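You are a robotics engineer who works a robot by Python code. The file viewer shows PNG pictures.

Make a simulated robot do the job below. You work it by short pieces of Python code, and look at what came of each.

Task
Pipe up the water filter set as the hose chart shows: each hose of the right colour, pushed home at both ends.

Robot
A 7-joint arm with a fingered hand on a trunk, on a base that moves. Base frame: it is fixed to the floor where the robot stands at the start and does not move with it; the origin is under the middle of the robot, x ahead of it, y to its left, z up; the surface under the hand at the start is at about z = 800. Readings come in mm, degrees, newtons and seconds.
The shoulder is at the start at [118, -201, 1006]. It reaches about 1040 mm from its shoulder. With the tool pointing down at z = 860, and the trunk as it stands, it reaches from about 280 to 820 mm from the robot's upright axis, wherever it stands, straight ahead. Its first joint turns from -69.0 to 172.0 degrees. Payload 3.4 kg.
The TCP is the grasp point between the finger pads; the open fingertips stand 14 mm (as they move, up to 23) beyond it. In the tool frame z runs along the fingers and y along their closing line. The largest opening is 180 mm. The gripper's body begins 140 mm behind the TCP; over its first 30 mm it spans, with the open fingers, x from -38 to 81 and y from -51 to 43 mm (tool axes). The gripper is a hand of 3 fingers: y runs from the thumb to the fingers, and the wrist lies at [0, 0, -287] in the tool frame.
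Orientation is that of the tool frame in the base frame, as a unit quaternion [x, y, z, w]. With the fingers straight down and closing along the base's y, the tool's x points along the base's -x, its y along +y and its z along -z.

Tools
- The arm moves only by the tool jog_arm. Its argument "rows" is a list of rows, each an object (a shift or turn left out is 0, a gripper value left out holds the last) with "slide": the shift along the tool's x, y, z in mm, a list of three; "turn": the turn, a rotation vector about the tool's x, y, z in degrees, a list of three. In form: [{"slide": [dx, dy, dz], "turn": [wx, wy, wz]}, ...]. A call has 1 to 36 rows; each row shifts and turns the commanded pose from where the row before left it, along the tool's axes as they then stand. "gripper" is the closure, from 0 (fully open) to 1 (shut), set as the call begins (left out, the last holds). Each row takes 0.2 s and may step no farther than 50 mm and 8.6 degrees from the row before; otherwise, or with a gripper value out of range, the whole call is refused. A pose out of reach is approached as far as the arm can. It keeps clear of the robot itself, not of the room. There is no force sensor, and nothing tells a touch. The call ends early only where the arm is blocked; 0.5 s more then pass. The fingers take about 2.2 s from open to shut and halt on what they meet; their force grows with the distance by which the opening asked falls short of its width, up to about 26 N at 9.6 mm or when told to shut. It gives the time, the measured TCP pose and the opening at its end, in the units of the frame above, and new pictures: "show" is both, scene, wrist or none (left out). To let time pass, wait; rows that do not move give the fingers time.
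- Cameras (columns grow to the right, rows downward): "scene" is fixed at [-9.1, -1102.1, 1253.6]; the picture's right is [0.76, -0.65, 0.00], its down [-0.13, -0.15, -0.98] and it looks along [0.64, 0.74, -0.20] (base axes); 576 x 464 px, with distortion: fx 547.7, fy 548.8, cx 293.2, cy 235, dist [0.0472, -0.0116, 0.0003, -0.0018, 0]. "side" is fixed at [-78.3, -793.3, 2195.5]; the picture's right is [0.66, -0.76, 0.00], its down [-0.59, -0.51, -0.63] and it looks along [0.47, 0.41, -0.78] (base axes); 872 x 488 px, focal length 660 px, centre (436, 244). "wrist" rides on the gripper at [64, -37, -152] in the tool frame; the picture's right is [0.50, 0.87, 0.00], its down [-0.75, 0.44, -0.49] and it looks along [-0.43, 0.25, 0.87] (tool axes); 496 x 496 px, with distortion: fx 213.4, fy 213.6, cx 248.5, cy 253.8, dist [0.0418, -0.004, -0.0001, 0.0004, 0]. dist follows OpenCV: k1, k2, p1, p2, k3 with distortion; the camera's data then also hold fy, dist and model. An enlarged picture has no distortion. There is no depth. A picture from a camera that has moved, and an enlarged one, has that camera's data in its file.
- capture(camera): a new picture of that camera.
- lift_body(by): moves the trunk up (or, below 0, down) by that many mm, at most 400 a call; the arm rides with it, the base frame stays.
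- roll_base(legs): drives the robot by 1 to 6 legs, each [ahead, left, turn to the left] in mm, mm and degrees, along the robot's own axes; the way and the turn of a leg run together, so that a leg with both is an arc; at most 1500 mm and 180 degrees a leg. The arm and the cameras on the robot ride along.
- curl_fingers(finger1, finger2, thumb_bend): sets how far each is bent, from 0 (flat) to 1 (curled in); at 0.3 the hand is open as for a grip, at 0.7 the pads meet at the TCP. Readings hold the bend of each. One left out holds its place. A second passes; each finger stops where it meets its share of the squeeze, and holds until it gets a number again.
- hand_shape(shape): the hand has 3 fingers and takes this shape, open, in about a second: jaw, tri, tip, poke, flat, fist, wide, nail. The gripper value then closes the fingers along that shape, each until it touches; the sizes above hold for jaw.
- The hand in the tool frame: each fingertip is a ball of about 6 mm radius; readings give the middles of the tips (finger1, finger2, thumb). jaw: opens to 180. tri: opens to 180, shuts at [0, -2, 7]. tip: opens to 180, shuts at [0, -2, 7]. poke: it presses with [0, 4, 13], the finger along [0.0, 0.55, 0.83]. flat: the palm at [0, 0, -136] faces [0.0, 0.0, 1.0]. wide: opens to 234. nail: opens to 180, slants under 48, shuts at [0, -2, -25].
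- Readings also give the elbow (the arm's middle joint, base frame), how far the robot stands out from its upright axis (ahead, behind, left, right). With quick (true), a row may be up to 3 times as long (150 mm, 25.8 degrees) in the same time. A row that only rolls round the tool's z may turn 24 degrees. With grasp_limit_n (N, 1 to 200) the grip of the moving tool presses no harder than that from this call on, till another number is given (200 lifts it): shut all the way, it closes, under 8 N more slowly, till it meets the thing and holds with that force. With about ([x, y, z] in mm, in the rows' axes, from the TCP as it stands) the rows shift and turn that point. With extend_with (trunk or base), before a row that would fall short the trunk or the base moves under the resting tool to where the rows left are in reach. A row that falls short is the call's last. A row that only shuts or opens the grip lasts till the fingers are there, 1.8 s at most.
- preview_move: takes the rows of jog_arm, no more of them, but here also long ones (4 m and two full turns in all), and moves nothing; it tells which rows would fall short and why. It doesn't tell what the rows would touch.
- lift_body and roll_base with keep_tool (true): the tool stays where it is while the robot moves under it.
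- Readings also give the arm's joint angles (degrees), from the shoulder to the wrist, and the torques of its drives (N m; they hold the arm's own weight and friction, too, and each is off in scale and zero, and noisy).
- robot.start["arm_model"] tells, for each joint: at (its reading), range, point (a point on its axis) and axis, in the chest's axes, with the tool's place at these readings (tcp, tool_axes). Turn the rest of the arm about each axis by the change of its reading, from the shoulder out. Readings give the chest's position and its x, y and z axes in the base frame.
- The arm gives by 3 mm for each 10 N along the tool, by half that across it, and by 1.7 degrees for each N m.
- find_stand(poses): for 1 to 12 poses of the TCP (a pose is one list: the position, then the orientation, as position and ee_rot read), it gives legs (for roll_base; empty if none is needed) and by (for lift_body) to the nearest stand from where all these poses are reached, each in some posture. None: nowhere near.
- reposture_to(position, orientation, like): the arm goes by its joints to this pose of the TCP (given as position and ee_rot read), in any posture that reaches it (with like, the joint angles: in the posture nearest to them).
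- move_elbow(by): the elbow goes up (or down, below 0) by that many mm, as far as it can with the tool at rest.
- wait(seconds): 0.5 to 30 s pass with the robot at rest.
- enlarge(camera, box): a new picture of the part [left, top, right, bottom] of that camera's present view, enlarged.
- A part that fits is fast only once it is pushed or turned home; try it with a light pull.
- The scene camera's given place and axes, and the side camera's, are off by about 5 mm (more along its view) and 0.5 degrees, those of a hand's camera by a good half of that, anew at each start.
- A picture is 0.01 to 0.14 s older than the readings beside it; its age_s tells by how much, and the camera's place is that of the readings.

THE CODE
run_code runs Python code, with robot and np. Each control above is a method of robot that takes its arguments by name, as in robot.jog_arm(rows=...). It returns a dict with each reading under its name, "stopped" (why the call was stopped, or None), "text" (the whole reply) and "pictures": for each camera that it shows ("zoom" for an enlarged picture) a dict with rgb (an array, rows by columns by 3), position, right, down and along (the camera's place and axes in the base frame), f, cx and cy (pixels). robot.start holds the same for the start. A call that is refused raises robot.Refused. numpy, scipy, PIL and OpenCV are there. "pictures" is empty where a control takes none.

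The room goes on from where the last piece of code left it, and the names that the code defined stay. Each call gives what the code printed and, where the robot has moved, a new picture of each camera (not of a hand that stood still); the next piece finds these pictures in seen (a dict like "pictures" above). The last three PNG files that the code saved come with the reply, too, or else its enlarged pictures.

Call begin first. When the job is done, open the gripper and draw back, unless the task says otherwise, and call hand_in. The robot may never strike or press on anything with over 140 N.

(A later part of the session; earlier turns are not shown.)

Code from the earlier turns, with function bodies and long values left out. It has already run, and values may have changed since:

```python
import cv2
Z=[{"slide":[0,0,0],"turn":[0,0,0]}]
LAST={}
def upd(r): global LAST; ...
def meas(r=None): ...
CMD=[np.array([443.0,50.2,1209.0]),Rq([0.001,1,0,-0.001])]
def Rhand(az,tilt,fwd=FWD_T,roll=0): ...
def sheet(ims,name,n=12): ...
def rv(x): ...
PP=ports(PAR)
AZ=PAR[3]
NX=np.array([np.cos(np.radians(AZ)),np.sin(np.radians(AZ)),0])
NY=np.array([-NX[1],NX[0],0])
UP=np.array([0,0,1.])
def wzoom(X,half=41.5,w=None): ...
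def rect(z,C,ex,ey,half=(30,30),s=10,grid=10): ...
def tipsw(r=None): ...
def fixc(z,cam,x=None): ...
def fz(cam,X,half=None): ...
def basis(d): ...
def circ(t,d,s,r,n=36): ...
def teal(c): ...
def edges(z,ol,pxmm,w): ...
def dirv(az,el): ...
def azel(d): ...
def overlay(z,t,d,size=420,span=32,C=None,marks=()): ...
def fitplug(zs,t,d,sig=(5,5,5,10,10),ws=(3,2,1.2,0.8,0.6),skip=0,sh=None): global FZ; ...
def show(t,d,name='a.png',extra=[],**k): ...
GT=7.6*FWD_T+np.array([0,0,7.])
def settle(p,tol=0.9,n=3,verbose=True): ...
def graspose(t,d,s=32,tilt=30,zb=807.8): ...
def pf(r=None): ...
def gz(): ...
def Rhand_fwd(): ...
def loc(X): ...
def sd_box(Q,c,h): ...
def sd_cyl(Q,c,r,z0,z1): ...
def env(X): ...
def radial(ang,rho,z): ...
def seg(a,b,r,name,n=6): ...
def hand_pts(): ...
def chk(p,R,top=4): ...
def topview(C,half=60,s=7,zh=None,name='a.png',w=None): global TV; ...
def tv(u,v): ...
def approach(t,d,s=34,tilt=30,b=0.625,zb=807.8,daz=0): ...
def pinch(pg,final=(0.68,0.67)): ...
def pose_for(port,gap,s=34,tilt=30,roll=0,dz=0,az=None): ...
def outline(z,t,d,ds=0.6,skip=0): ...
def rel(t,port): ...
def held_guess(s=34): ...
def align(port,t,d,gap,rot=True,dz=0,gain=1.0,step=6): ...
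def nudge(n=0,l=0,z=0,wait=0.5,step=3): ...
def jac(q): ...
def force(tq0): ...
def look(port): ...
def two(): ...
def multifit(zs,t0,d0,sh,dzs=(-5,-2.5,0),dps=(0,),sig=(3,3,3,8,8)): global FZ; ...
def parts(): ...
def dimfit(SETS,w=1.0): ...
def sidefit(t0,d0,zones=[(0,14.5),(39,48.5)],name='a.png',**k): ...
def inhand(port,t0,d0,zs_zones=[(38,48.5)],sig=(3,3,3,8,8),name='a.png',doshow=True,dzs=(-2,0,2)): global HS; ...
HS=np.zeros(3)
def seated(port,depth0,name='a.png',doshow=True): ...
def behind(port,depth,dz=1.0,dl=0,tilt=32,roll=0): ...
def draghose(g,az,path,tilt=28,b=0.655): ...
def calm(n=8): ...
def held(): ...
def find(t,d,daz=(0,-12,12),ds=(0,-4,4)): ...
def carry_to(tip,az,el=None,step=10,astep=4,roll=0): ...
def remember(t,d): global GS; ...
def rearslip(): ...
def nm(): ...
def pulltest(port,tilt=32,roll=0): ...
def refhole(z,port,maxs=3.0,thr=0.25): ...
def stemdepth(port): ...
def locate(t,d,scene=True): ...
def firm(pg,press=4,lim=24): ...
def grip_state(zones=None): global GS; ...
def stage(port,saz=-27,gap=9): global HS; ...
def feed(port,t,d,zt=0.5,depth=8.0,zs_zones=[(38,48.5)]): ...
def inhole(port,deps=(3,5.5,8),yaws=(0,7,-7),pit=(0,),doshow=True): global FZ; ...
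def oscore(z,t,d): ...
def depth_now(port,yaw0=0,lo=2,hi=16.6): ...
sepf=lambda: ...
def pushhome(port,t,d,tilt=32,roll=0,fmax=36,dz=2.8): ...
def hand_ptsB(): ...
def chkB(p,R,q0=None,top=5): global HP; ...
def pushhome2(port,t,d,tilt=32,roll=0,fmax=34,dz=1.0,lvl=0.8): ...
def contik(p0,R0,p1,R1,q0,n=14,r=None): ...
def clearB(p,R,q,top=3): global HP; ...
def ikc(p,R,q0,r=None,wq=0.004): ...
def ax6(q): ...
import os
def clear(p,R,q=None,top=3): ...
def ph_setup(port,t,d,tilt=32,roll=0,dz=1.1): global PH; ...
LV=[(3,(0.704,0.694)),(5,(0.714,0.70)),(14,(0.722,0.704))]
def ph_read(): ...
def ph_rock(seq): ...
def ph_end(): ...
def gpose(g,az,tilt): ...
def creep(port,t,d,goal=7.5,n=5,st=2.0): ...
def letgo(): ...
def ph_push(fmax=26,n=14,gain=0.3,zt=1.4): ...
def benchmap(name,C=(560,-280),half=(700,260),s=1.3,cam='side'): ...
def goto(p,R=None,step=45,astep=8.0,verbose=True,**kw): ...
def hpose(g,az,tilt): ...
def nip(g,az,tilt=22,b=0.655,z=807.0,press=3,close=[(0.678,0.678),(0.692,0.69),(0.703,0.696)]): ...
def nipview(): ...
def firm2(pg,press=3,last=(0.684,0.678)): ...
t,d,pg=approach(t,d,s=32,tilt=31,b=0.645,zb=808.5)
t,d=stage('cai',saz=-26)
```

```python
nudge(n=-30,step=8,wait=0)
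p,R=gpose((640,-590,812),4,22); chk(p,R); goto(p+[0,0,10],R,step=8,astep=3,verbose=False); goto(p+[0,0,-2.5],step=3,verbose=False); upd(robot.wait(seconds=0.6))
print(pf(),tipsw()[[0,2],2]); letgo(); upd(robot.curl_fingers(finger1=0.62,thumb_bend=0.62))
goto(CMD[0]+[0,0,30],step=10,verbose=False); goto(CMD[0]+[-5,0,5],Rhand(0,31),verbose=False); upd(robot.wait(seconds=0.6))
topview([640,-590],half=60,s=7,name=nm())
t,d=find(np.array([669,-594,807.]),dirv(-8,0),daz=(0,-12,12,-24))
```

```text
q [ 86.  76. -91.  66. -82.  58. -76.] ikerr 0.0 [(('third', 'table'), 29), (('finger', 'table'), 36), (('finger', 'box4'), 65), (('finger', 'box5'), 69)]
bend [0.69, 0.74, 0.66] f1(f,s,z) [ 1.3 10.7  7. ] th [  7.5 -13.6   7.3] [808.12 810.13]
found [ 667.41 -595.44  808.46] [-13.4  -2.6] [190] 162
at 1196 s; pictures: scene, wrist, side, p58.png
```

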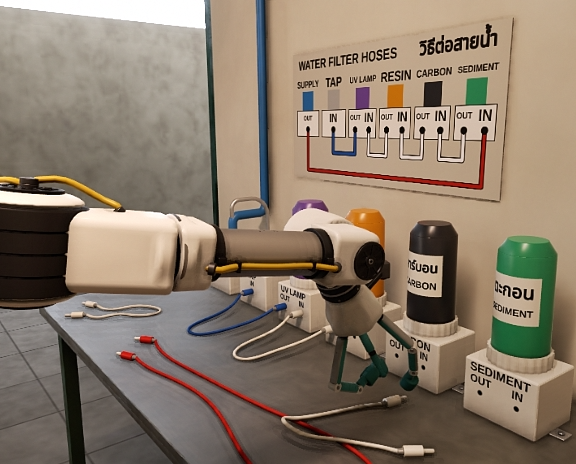

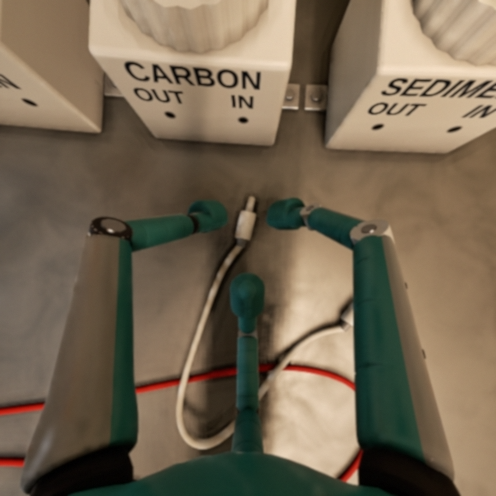

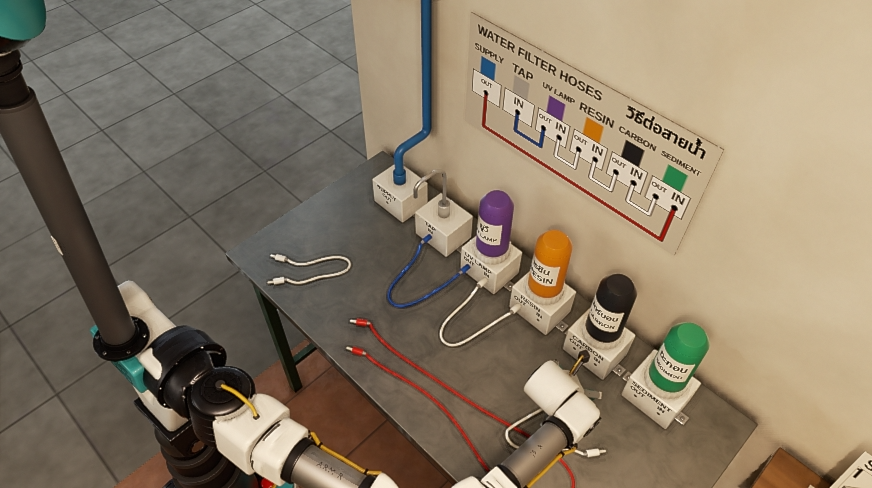

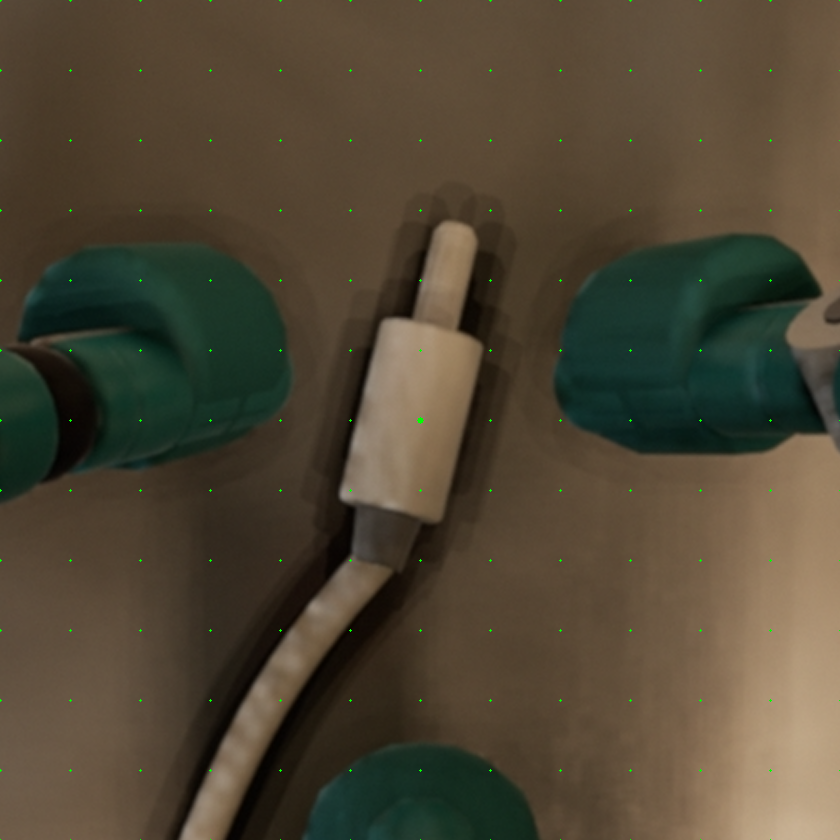

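```python
t,d,pg=approach(t,d,s=35,tilt=33,b=0.64,zb=808.5)
firm2(pg,last=(0.682,0.68))
```

```text
q [  83.   83.  -90.   83. -101.   46.  -41.] ikerr 0.0 [(('third', 'table'), 10), (('finger', 'table'), 33), (('finger', 'box4'), 74), (('finger', 'ring4'), 85)]
plug [ 668.65 -594.64  809.24] [-13.5  -0.4] [192, 115] 214 axis z at 32: 809.5
settled [ 0.59  0.62 -0.33] cmd off [ 0.39  0.44 -2.09]
plug [ 667.71 -594.77  808.66] [-13.5  -1.5] [190, 100] 248 axis z at 32: 809.5
left to go [-1.52 -0.7  -3.67]
off [-0.88 -0.1   2.87]
pressed [ 0.9 -0.2 -5.5] bend [0.66, 0.74, 0.66] f1(f,s,z) [ 7.3 13.5  7.9] th [  7.6 -12.8   6.3] [807.66 809.  ]
bend [0.66, 0.74, 0.67] f1(f,s,z) [ 7.3 13.8  8.3] th [  6.6 -11.9   7.9] [807.22 807.05]
bend [0.66, 0.74, 0.68] f1(f,s,z) [ 6.4 12.8  7.8] th [  5.8 -10.2   7.1] [807.87 807.95]
1 bend [0.66, 0.74, 0.68] f1(f,s,z) [ 5.3 14.8  8.5] th [ 5.  -9.1  6.4]
tip f,l,z [33.3  0.2 -1.1] yaw 5.1 pitch -0.5 inl 117
at 1215 s; pictures: scene, wrist, side, a.png, g.png
```

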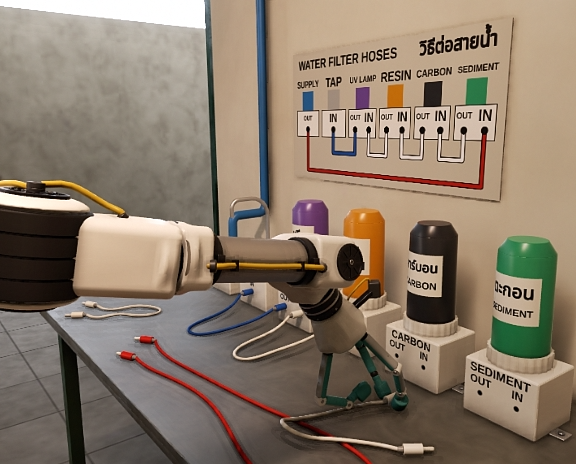

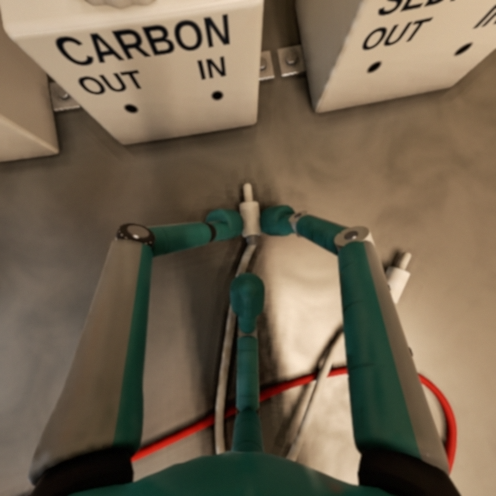

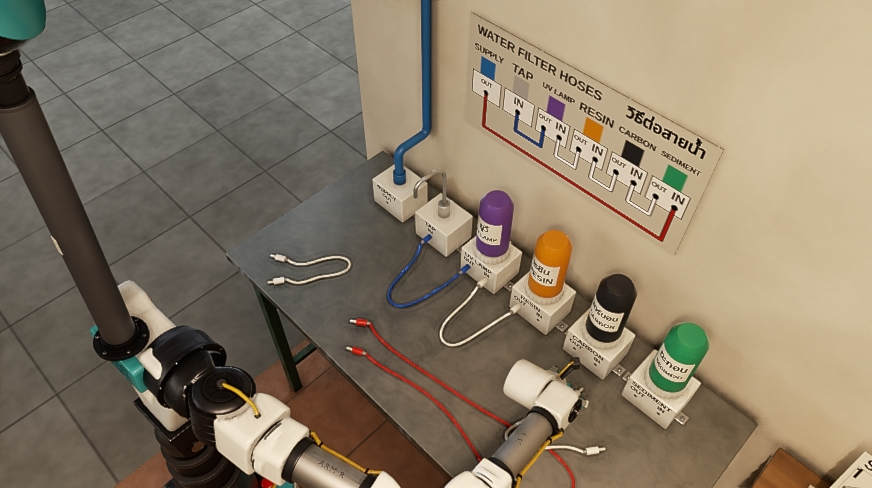

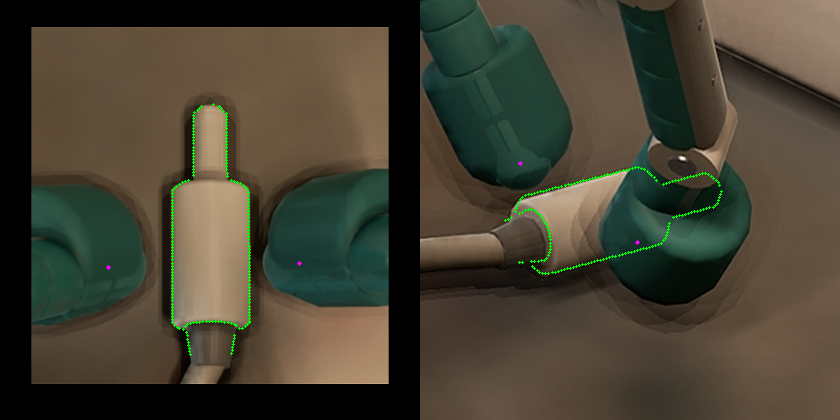

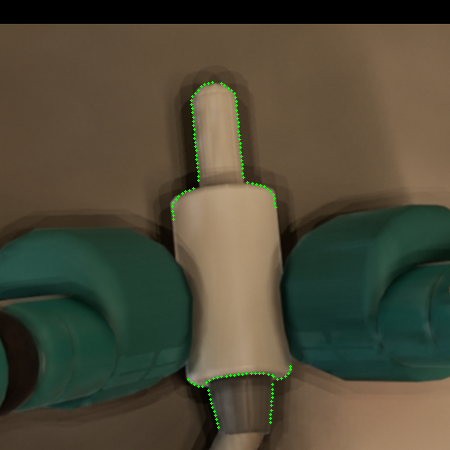

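```python
def stage(port,saz=-27,gap=9,mintilt=22):
    global HS
    carry_to(PP[port]-NX*30,saz); print(pf()); print(grip_state())
    t,d=sidefit(*held(),dzs=(-2,0,2),name='b.png'); HS=np.zeros(3); ims=[overlay(z,t,d,size=450,span=32) for z in FZ]
    tl=np.degrees(np.arccos(-CMD[1][2,2]))-azel(d)[1]
    if tl<mintilt: raise RuntimeError('plug pitched up, tilt would be %.0f'%tl)
    t0,d0=align(port,t,d,gap,step=8); print('predicted',rel(t0,port),np.round(azel(d0),1))
    t,d=inhand(port,t0,d0,doshow=False); print(pf()); chk(CMD[0]+NX*(gap+11),CMD[1]); print('tilt',np.degrees(np.arccos(-CMD[1][2,2])))
    for f_ in ('b.png','g.png'):
        if os.path.exists(f_): os.remove(f_)
    sheet(ims+[overlay(z,t,d,size=450,span=32,marks=[PP[port]]) for z in FZ],nm(),4); return t,d
t,d=stage('cai',saz=-26)
```

```text
q [  88.   75.  -87.   84. -116.   61.  -12.] ikerr 0.0 [(('finger', 'box4'), 32), (('finger', 'ring4'), 38), (('third', 'table'), 42)]
bend [0.65, 0.74, 0.68] f1(f,s,z) [ 5.3 14.8  8.5] th [ 5.  -9.1  6.4]
tip f,l,z [34.2  0.5 -1.5] yaw 3.5 pitch 8.5 inl 68
tip [ 693.56 -584.45  840.97] az,pitch [-24.7   6.1] {'n': [101, 97], 'inl': 177, 'shift': array([-0.16, -0.23, -0.  ,  0.  ]), 'sd': array([0.51, 0.41, 0.33, 0.16, 0.21])} axis over balls -2.64248837307031
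predicted [-10.77   1.74   0.08] [-4.  -0.2]
tip n,l,z [-9.94 -0.33  2.59] yaw,pitch [-2.7  3.8] n [102, 58] 142 sd [0.11 0.1  0.7  0.17 0.96] holeshift [ 0.71 -0.87  0.3 ]
bend [0.66, 0.74, 0.68] f1(f,s,z) [ 5.3 14.8  8.5] th [ 5.  -9.1  6.4]
q [ 89.  70. -88.  66. -96.  58. -53.] ikerr 0.0 [(('finger', 'box4'), 7), (('finger', 'ring4'), 13), (('finger', 'can4'), 18), (('camera', 'can4'), 22)]
tilt 27.087218766026187
at 1221 s; pictures: scene, wrist, side, p59.png
```

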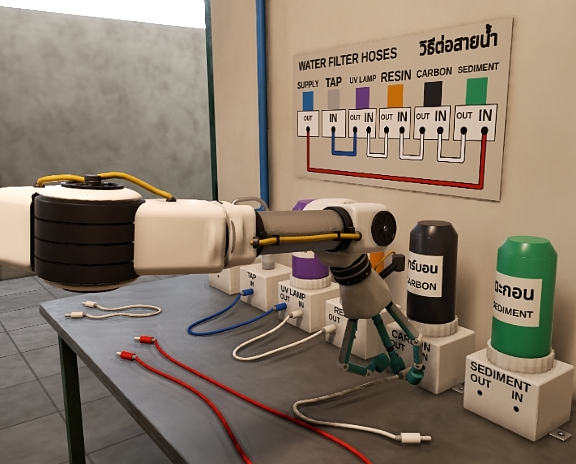

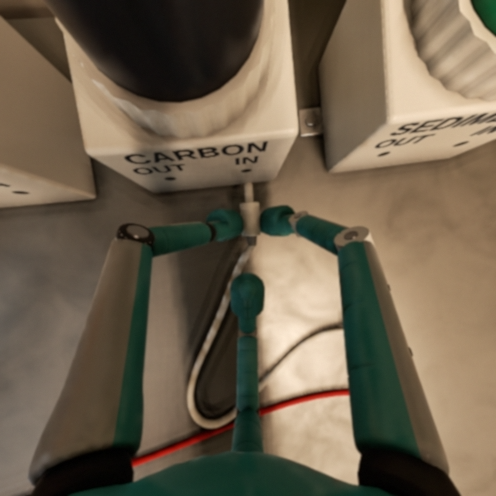

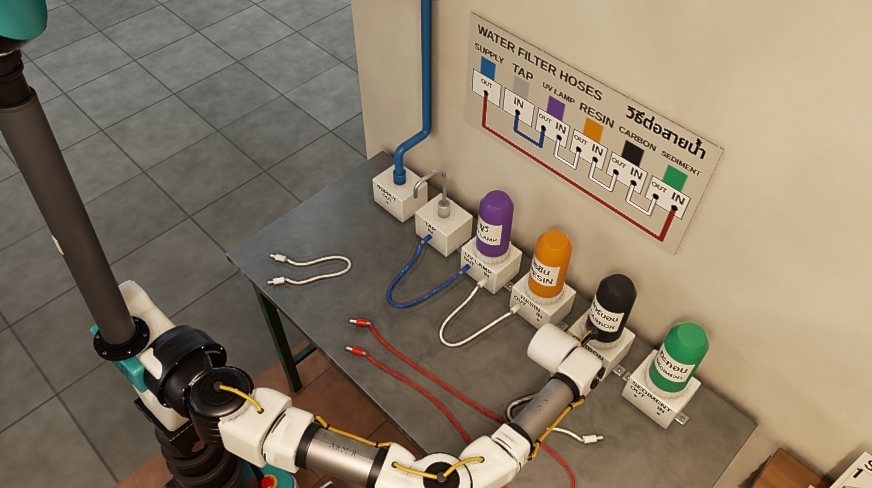

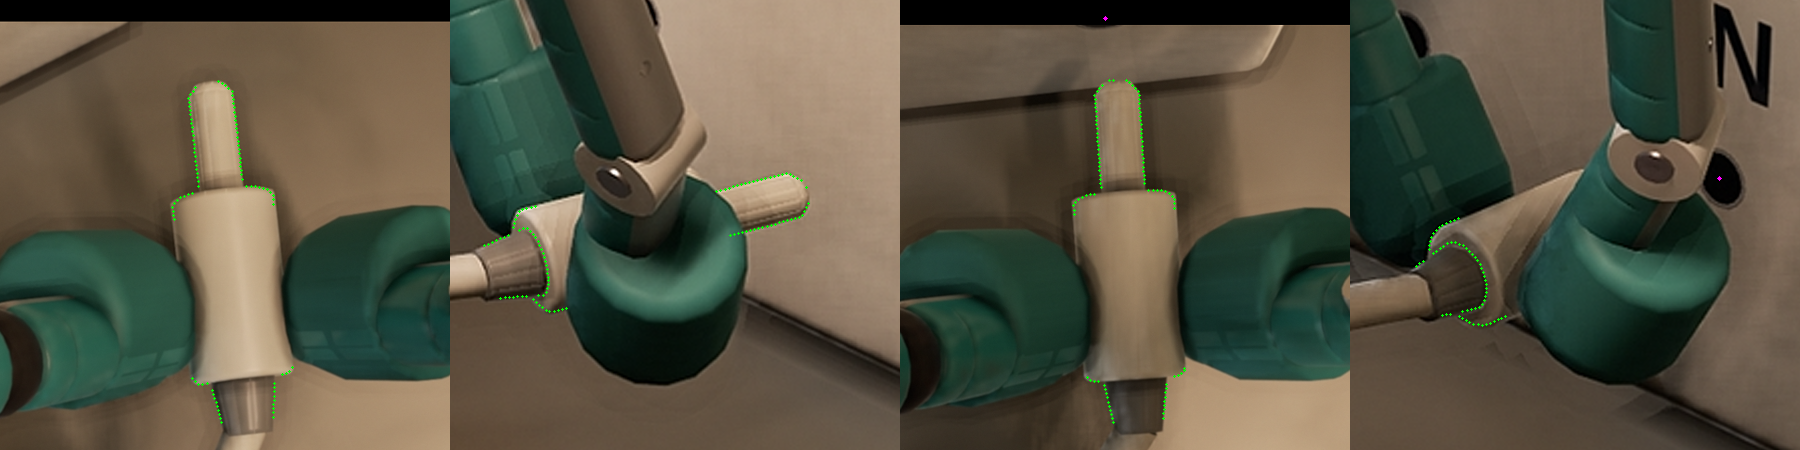

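```python
def align2(port,t,d,gap,yaw=True,dz=0,gain=1.0,dp=0):
    p,R=meas(); p=p+HS
    Q=rv([0,0,AZ-azel(d)[0]]) if yaw else np.eye(3); Q=rv(NY*dp)@Q
    tn=PP[port]-NX*gap+[0,0,dz]; pn=tn+Q@(p-t); loc_t,loc_d=R.T@(t-p),R.T@d
    goto(CMD[0]+gain*(pn-p),Q@CMD[1],step=6,astep=3,verbose=False); upd(robot.wait(seconds=0.5))
    p,R=meas(); return p+HS+R@loc_t,R@loc_d
def enter(port,t,d,zt=0.3,zs_zones=[(17,48.5)],dp=0):
    for k in range(7):
        t0,d0=align2(port,t,d,4 if k==0 else 2.5,yaw=(k==0),dz=zt,gain=1.0 if k==0 else 0.8,dp=dp if k==0 else 0)
        t,d=inhand(port,t0,d0,dzs=(-1.5,0,1.5) if k==0 else (0,),doshow=False,zs_zones=zs_zones); e=rel(t,port)
        if k>0 and abs(e[1])<0.6 and abs(e[2]-zt)<0.7 and np.any(HS!=0): break
    else: show(t,d,name=nm()); raise RuntimeError('not aligned')
    ims=[overlay(z,t,d,size=450,span=32,marks=[PP[port]]) for z in FZ]
    remember(t,d); tq0=np.array(LAST['joint torques']); n=e[0]; first=True
    while n<2.0:
        st=min(2.5,2.6-n); nudge(n=st,l=-0.5*e[1] if first else 0,z=0.5*(zt-e[2]) if first else 0); n+=st; first=False
        sl,inl,im=rearslip(); print('n %.1f'%n,'slip',sl,inl,force(tq0),pf())
        if sl[0]<-1.2: print('slipping'); break
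    sheet(ims+[cv2.resize(i,(450,450)) for i in look(port)],nm(),4)
    return inhole(port,deps=(2.5,),yaws=(0,),pit=(azel(d)[1],),doshow=False)
t,d=inhand('cai',t,d,doshow=False,zs_zones=[(17,48.5)])
t,d=enter('cai',t,d)
```

```text
tip n,l,z [-9.88 -0.35  1.97] yaw,pitch [-2.8  3.2] n [102, 92] 167 sd [0.1  0.09 0.28 0.17 0.42] holeshift [ 0.71 -0.87  0.3 ]
tip n,l,z [-3.97 -0.99  4.93] yaw,pitch [-2.6  9.9] n [103, 91] 176 sd [0.1  0.09 0.3  0.17 0.45] holeshift [ 0.53 -0.81  0.21]
tip n,l,z [-3.57 -1.73  2.09] yaw,pitch [-4.4 13.9] n [101, 90] 172 sd [0.12 0.09 0.29 0.18 0.45] holeshift [1.   0.34 0.27]
tip n,l,z [-1.91 -0.64  0.89] yaw,pitch [-4.5 13.6] n [99, 92] 174 sd [0.12 0.09 0.29 0.17 0.44] holeshift [0.38 0.63 0.06]
tip n,l,z [-3.42  0.13 -0.35] yaw,pitch [-4.6 13.3] n [100, 91] 178 sd [0.12 0.09 0.29 0.18 0.43] holeshift [0.42 0.56 0.08]
n -0.9 slip [0.   0.11 0.11] 36 [ 0.  -0.   0.7] bend [0.66, 0.74, 0.68] f1(f,s,z) [ 5.3 14.8  8.5] th [ 5.  -9.1  6.4]
n 1.6 slip [ 0.01  0.02 -0.03] 36 [ 1.1 -0.  -0.7] bend [0.66, 0.74, 0.68] f1(f,s,z) [ 5.3 14.8  8.5] th [ 5.  -9.1  6.4]
n 2.6 slip [-0.67  0.16 -2.28] 34 [0.9 0.3 0.3] bend [0.66, 0.74, 0.68] f1(f,s,z) [ 4.6 13.   8.5] th [ 4.3 -8.1  6.6]
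tip n,l,z [2.79 0.68 0.8 ] yaw,pitch [-0.6 12.9] [56, 41] 45 pads [-32.91   4.3   -3.68]
at 1232 s; pictures: scene, wrist, side, p60.png
```

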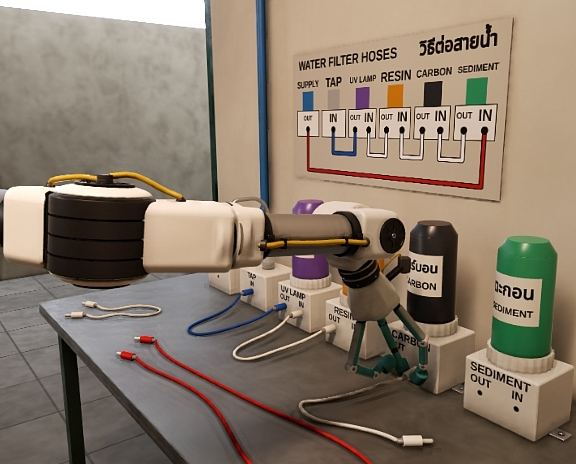

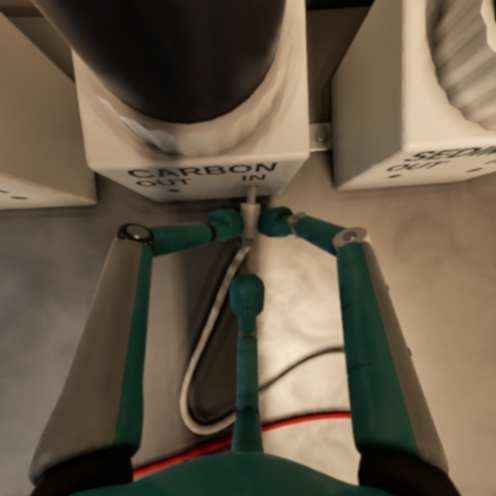

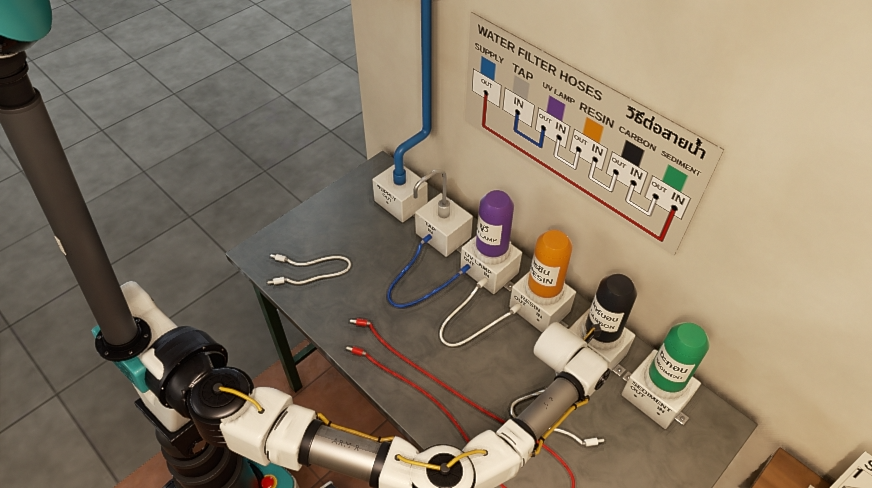

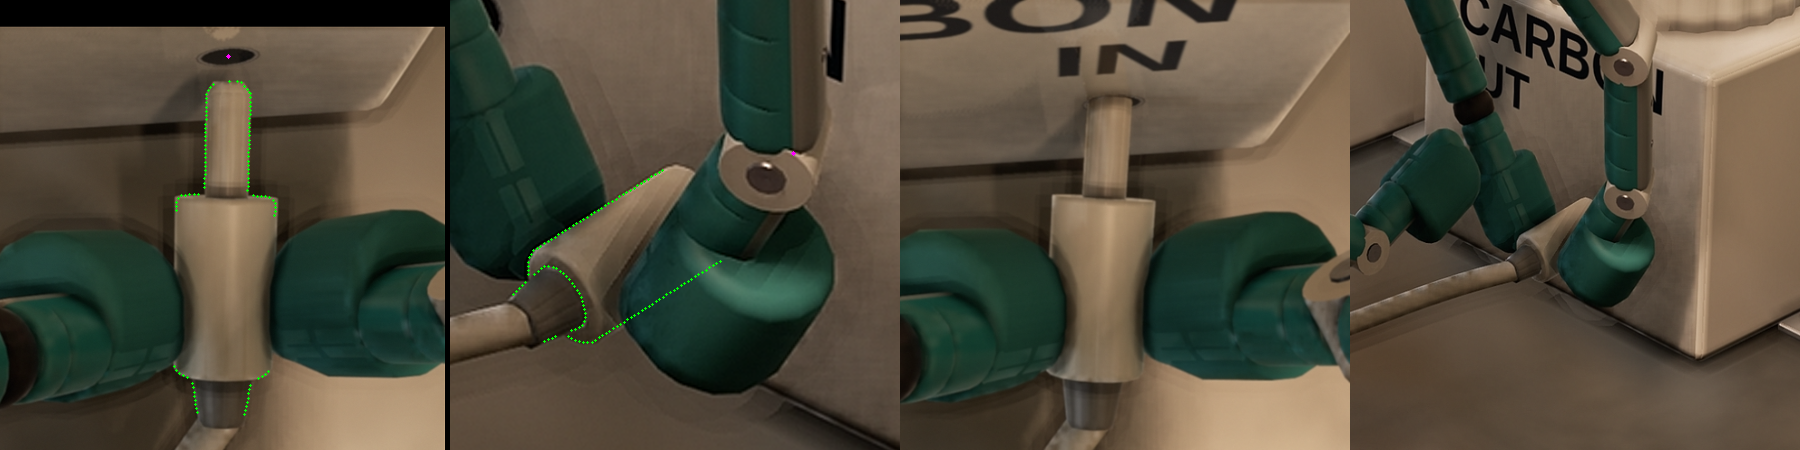

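```python
def inhole(port,deps=(3,5.5,8),yaws=(0,7,-7),pit=(0,),doshow=True,szone=(22,48.5)):
    global FZ
    zw=wzoom(PP[port]-NX*22); zs=fz('scene',PP[port]-NX*22); best=None
    for dep in deps:
        zw['zones']=[(dep+2,20),(39,48.5)]; zs['zones']=[szone]
        for y in yaws:
            for pe in pit:
                dd=dirv(AZ+y,pe); t,d,info=fitplug([zw,zs],PP[port]+dd*dep,dd,sig=(2,1,0.8,5,4),sh=[0.8,0.05],ws=(2,1.2,0.6))
                if best is None or info['inl']>best[2]['inl']: best=(t,d,info,FZ)
    t,d,info,FZ=best; p,R=meas()
    print('tip n,l,z',rel(t,port),'yaw,pitch',np.round([azel(d)[0]-AZ,azel(d)[1]],1),info['n'],info['inl'],'pads',rel(tipsw()[[0,2]].mean(0),port))
    if doshow: show(t,d,size=600,span=30,name=nm(),marks=list(tipsw()[[0,2]])+[PP[port]])
    return t,d
t,d=inhole('cai',deps=(1.5,3),yaws=(-4,-7),pit=(13,),doshow=False)
tq0=np.array(LAST['joint torques'])
for i in range(3):
    dep=rel(t,'cai')[0]; e=(PP['cai']+NX*(dep-34))-(t-d*34); e=e-NX*(e@NX); e=e*min(1,3.0/np.linalg.norm(e))
    goto(CMD[0]+e+NX*0.4,step=2,verbose=False); upd(robot.wait(seconds=0.5)); print(force(tq0),pf())
    pe=azel(d)[1]; yw=azel(d)[0]-AZ
    t,d=inhole('cai',deps=(dep,dep+1.5),yaws=(yw,yw*0.5),pit=(pe,pe-4.5),doshow=(i==2))
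```

```text
tip n,l,z [2.49 0.11 1.12] yaw,pitch [-7.1 12.1] [88, 85] 149 pads [-32.91   4.3   -3.68]
[ 0.3 -0.1 -0.7] bend [0.66, 0.74, 0.68] f1(f,s,z) [ 4.6 13.   8.5] th [ 4.3 -8.1  6.6]
tip n,l,z [ 2.97 -0.27  0.49] yaw,pitch [-5.2  6.7] [92, 85] 145 pads [-31.51   1.38  -1.78]
[ 1.6 -0.5 -1.1] bend [0.66, 0.74, 0.68] f1(f,s,z) [ 4.6 13.   8.5] th [ 4.3 -8.1  6.6]
tip n,l,z [ 3.61 -0.11  0.26] yaw,pitch [-1.7  2.7] [91, 82] 156 pads [-31.4   -0.31  -0.78]
[ 1.6 -0.7 -0.4] bend [0.66, 0.74, 0.68] f1(f,s,z) [ 4.6 13.   8.5] th [ 3.7 -8.2  5.9]
tip n,l,z [ 3.33 -0.51  0.43] yaw,pitch [-0.2  1.1] [87, 82] 140 pads [-32.44  -1.46   0.69]
at 1235 s; pictures: scene, wrist, side, p61.png
```

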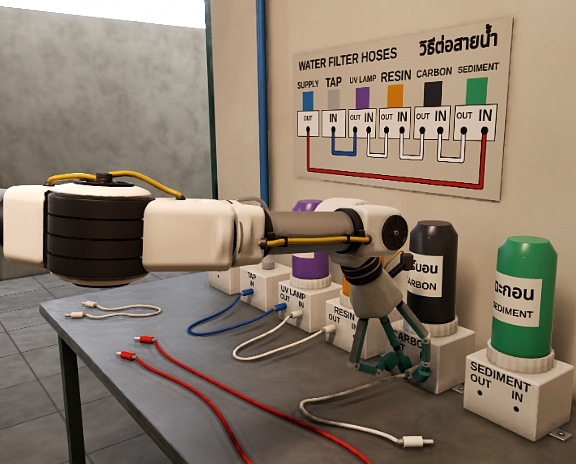

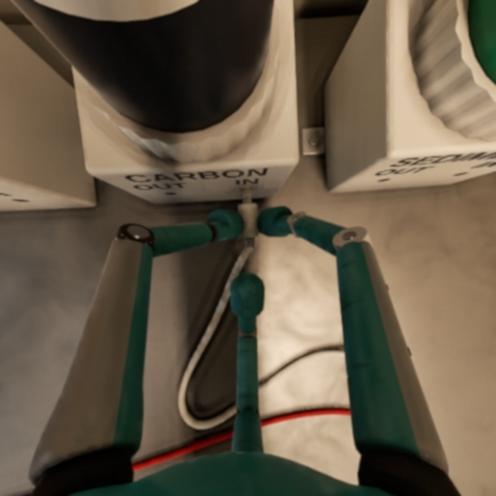

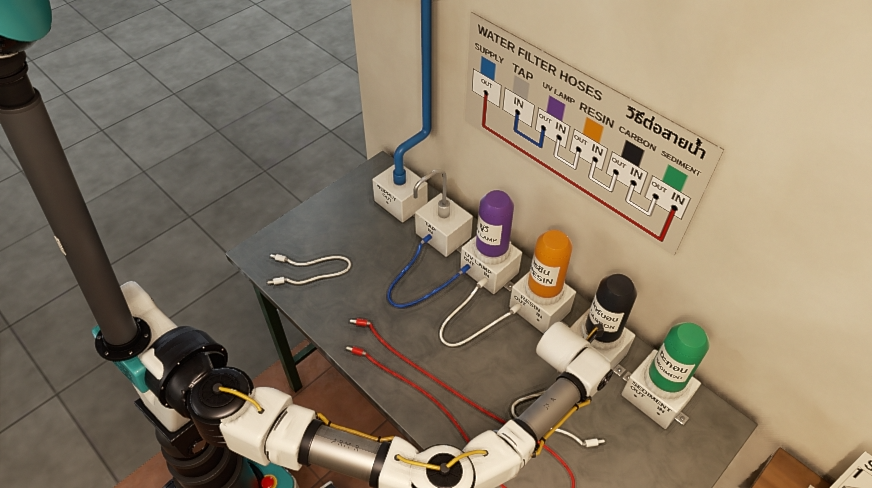

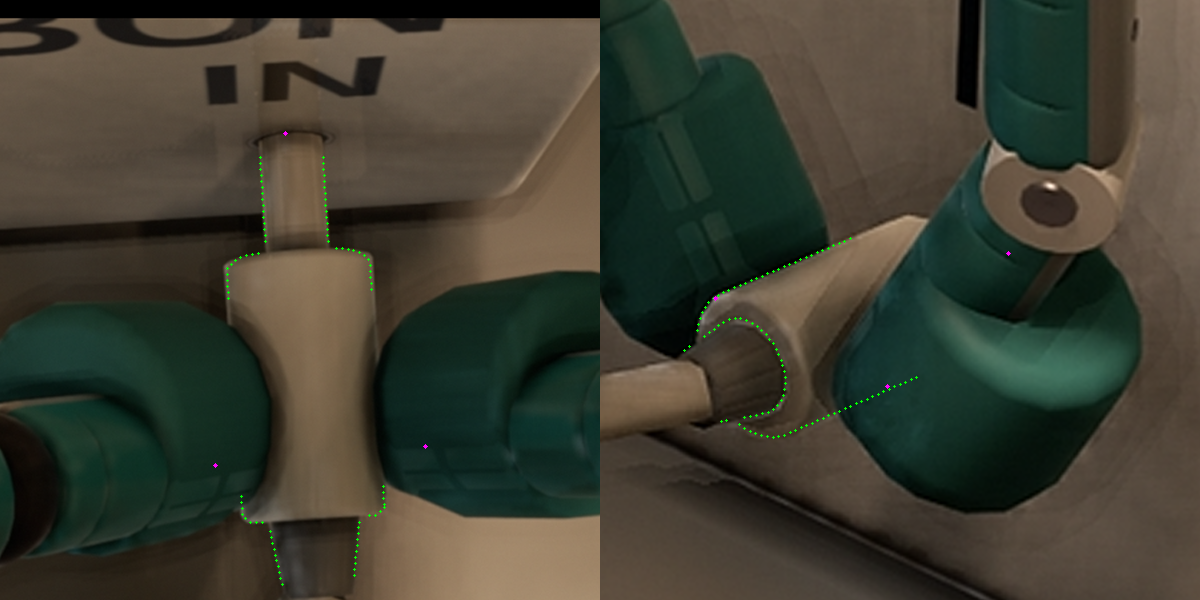

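```python
t,d=creep('cai',t,d,n=6); chk(*meas())
```

```text
s 35.8 [ 1.1 -0.1  0.3] bend [0.66, 0.74, 0.68] f1(f,s,z) [ 4.6 13.   8.5] th [ 3.7 -8.2  5.9]
tip n,l,z [4.52 0.02 0.07] yaw,pitch [0.1 1.4] [85, 84] 139 pads [-30.85   0.16   0.87]
s 35.4 [ 1.9  0.3 -0.7] bend [0.66, 0.74, 0.68] f1(f,s,z) [ 3.8 13.6  8.9] th [ 3.7 -8.2  5.9]
tip n,l,z [ 4.31 -0.48  0.29] yaw,pitch [ 0.9 -0. ] [82, 87] 133 pads [-30.33  -1.78   1.43]
s 34.6 [ 2.   0.3 -0.4] bend [0.67, 0.74, 0.68] f1(f,s,z) [ 2.2 12.9  8.9] th [ 3.7 -8.2  5.9]
tip n,l,z [ 5.42 -0.82 -0.62] yaw,pitch [-1.6 -0.1] [82, 74] 109 pads [-29.35   0.7    0.86]
s 34.8 [1.6 0.3 0.4] bend [0.67, 0.74, 0.68] f1(f,s,z) [ 2.2 12.9  8.9] th [ 3.7 -8.2  5.9]
tip n,l,z [ 6.32 -0.46 -0.66] yaw,pitch [-1.7  1.1] [75, 83] 120 pads [-25.6    0.16   0.66]
s 31.9 [ 2.1 -0.6 -0.2] bend [0.67, 0.74, 0.68] f1(f,s,z) [ 2.2 12.9  8.9] th [ 3.7 -8.2  5.9]
tip n,l,z [ 6.22 -0.87 -0.23] yaw,pitch [-1.2  2.4] [70, 93] 122 pads [-24.12  -1.04   1.46]
q [ 92.  70. -92.  64. -91.  57. -58.] ikerr 0.0 [(('finger', 'box4'), 6), (('finger', 'ring4'), 11), (('finger', 'can4'), 16), (('camera', 'can4'), 20)]
at 1241 s; pictures: scene, wrist, side, p62.png
```

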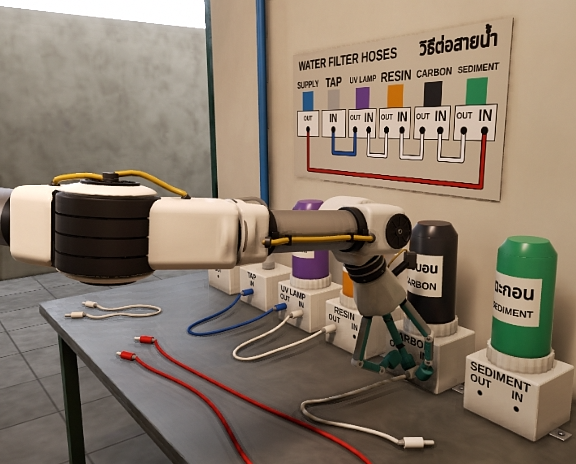

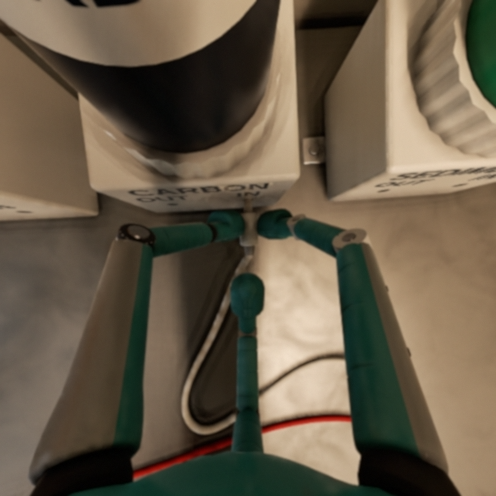

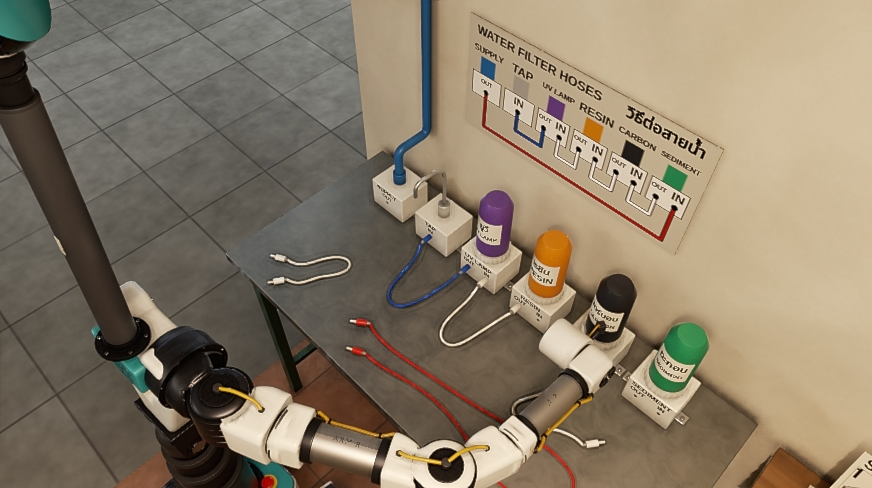

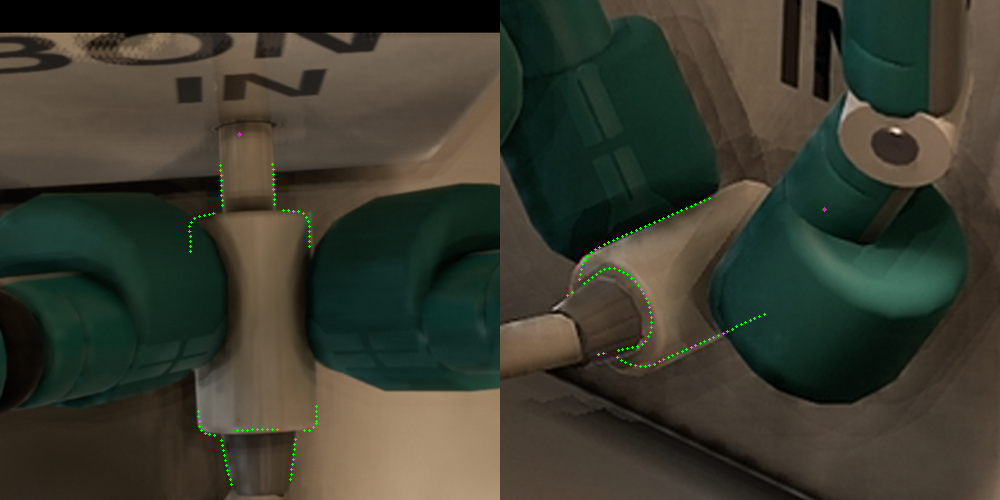

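```python
def letgo(back=6):
    nudge(n=-1.0); upd(robot.curl_fingers(finger1=0.652,thumb_bend=0.652)); nudge(n=-back,step=3,wait=0)
    upd(robot.curl_fingers(finger1=0.63,thumb_bend=0.63)); upd(robot.jog_arm(rows=Z,grasp_limit_n=12)); upd(robot.wait(seconds=0.5))
letgo(12); t,d=inhole('cai',deps=(4,5.5),yaws=(0,-5),pit=(0,5,9))
```

```text
tip n,l,z [ 4.56 -0.67  0.69] yaw,pitch [-1.9  4.2] [89, 98] 159 pads [-28.65   1.15   5.65]
at 1246 s; pictures: scene, wrist, side, p63.png
```

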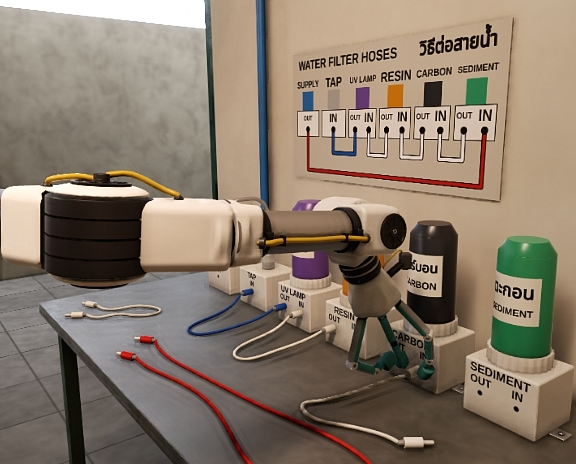

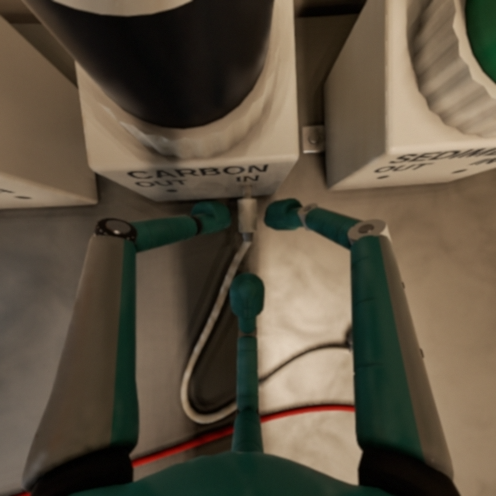

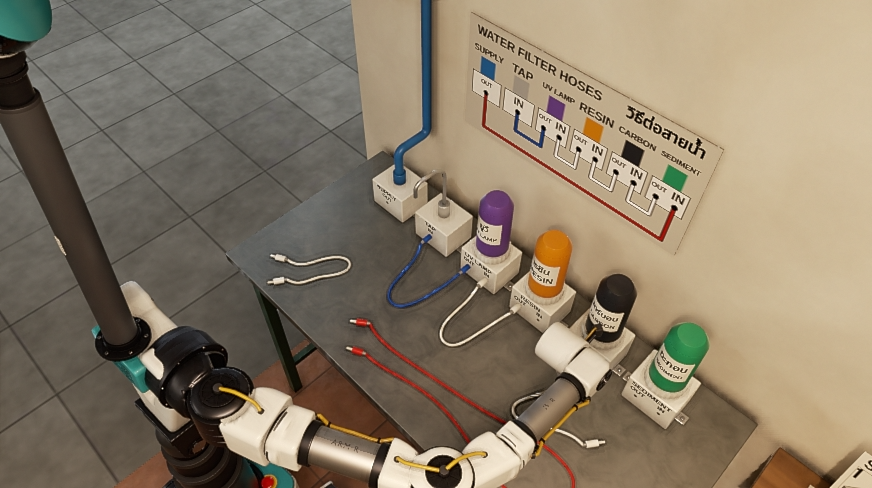

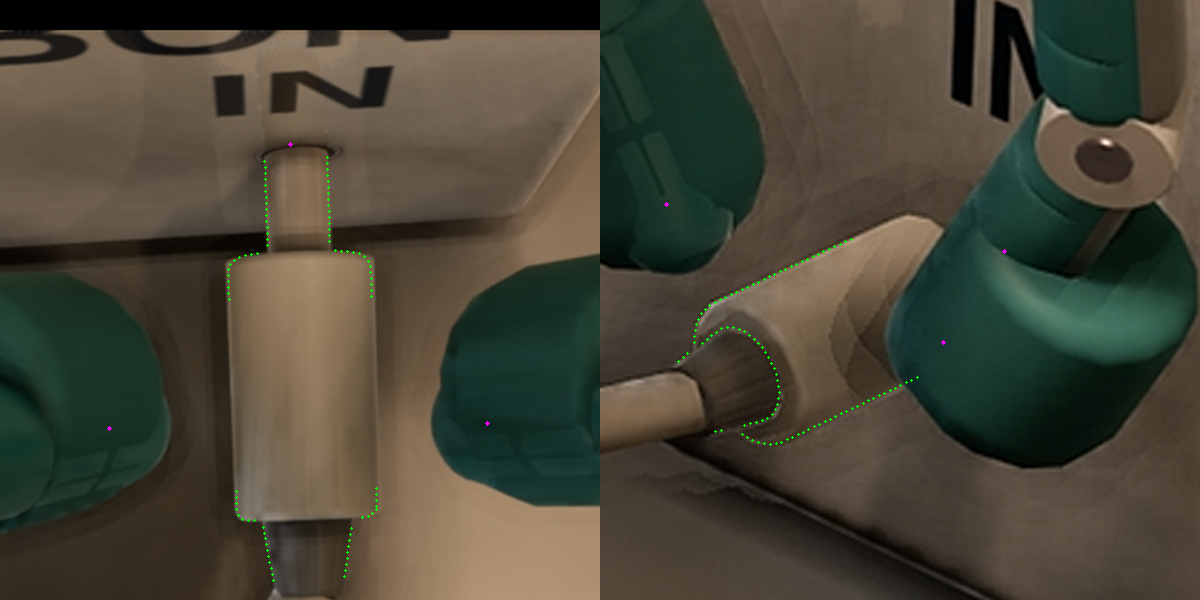

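```python
def ph_read():
    port=PH['port']; F=force(PH['tq0']); p,Rm=meas(); g=rel(p+Rm@GT,port); dn,yw,im=depth_now(port,lo=max(2,PH['dep']-2.5)); dn+=0.8; PH['ims'].append(im); PH['F']=F; PH['yw']=yw
    tp=rel(tipsw()[[0,2]].mean(0),port)
    print('cmd',rel(CMD[0]-PH['c0']+PP[port],port).round(1),'pad',g.round(1),'tips',tp.round(1),'F',F,'sep %.1f depth %.1f yaw %.1f'%(sepf(),dn,yw)); return F,g,dn,tp
def ph_push(fmax=23,n=16,zt=1.4):
    port=PH['port']; upv=PH.get('upv',UP); lat=np.cross(upv,NX); stall=0
    for _ in range(n):
        k=PH['k']; F=PH['F']; PH['k']+=1; yw=PH.get('yw',0)
        if sepf()<8.5 or sepf()>20.5: print('lost the ferrule'); return 'lost'
        db=lambda x,b: np.sign(x)*max(0,abs(x)-b)
        p,Rm=meas(); ze=zt-(p+Rm@GT-PP[port])@upv; Fl=(NY*F[1]+UP*F[2])@lat
        cl=np.clip(0.45*db(yw,0.4)-0.15*db(Fl,1.5),-1.3,1.3)
        cor=PH['e']*0.5 if k==0 else lat*cl+upv*np.clip(0.55*ze,-1.0,1.5)
        lim=fmax if not PH['home'] else 18
        st=0 if F[0]>lim else (1.5 if (F[0]>12 and abs(yw)>2.5) else 2.5); stall+=(st==0)
        goto(CMD[0]+cor+NX*st,step=3,verbose=False); upd(robot.wait(seconds=0.5))
        F,g,dn,tp=ph_read()
        if dn>15.2 and tp[0]>-34.0: PH['home']+=1
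        if dn<7.5 and F[0]>14: return 'jam'
        if PH['home']>=2 and F[0]>15: return 'home'
        if stall>=3: return 'force'
        if tp[0]>-26: return 'far'
        if PH['lev']<3 and F[0]>LV[PH['lev']][0] and not PH['home']: b=LV[PH['lev']][1]; upd(robot.curl_fingers(finger1=b[0],thumb_bend=b[1])); PH['lev']+=1
def phsheet(): sheet(PH['ims'][:2]+PH['ims'][-1:]+[cv2.resize(look(PH['port'])[1],(450,450))],nm(),4)
t,d=ph_setup('cai',t,d,tilt=32,dz=1.5)
st=ph_push(); print(st); phsheet()
```

```text
tip n,l,z [ 5.4  -0.09  0.57] yaw,pitch [-1.8  4.6] [101, 84] 141 pads [-40.09   0.78   1.94]
start off [ 0.58 -1.2  -0.09] cmd off [ 0.41  0.47 -0.76]
on ferrule bend [0.69, 0.74, 0.68] f1(f,s,z) [3.9 7.4 7.2] th [  5.4 -10.2   6.7] sep 17.7 tips [-44.32   1.24  -2.26] ferrule [-42.92   1.4   -3.35]
cmd [ 2.5 -0.6  1.3] pad [-41.9   0.8   0. ] tips [-44.3   1.5  -1.2] F [0.7 1.  0.2] sep 17.1 depth 4.2 yaw -2.5
cmd [ 5.  -1.5  2.1] pad [-41.6  -0.8   0.5] tips [-43.    0.2  -0.2] F [ 4.3 -0.9 -0.2] sep 18.0 depth 4.0 yaw -0.7
cmd [ 7.5 -1.6  2.9] pad [-40.2  -2.6   2.1] tips [-42.4  -0.8  -0.5] F [ 8.1 -1.1 -0.8] sep 15.9 depth 5.3 yaw -0.2
cmd [10.  -1.6  1.9] pad [-37.3   0.3   0.5] tips [-41.6  -1.2  -2.6] F [ 8.8 -4.5  0.1] sep 14.8 depth 5.2 yaw 1.9
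cmd [12.5 -0.5  2.4] pad [-37.2  -0.7   0.9] tips [-39.8   1.3  -1.7] F [15.3 -1.7 -1.1] sep 13.9 depth 6.7 yaw -2.3
jam
at 1264 s; pictures: scene, wrist, side, p64.png
```

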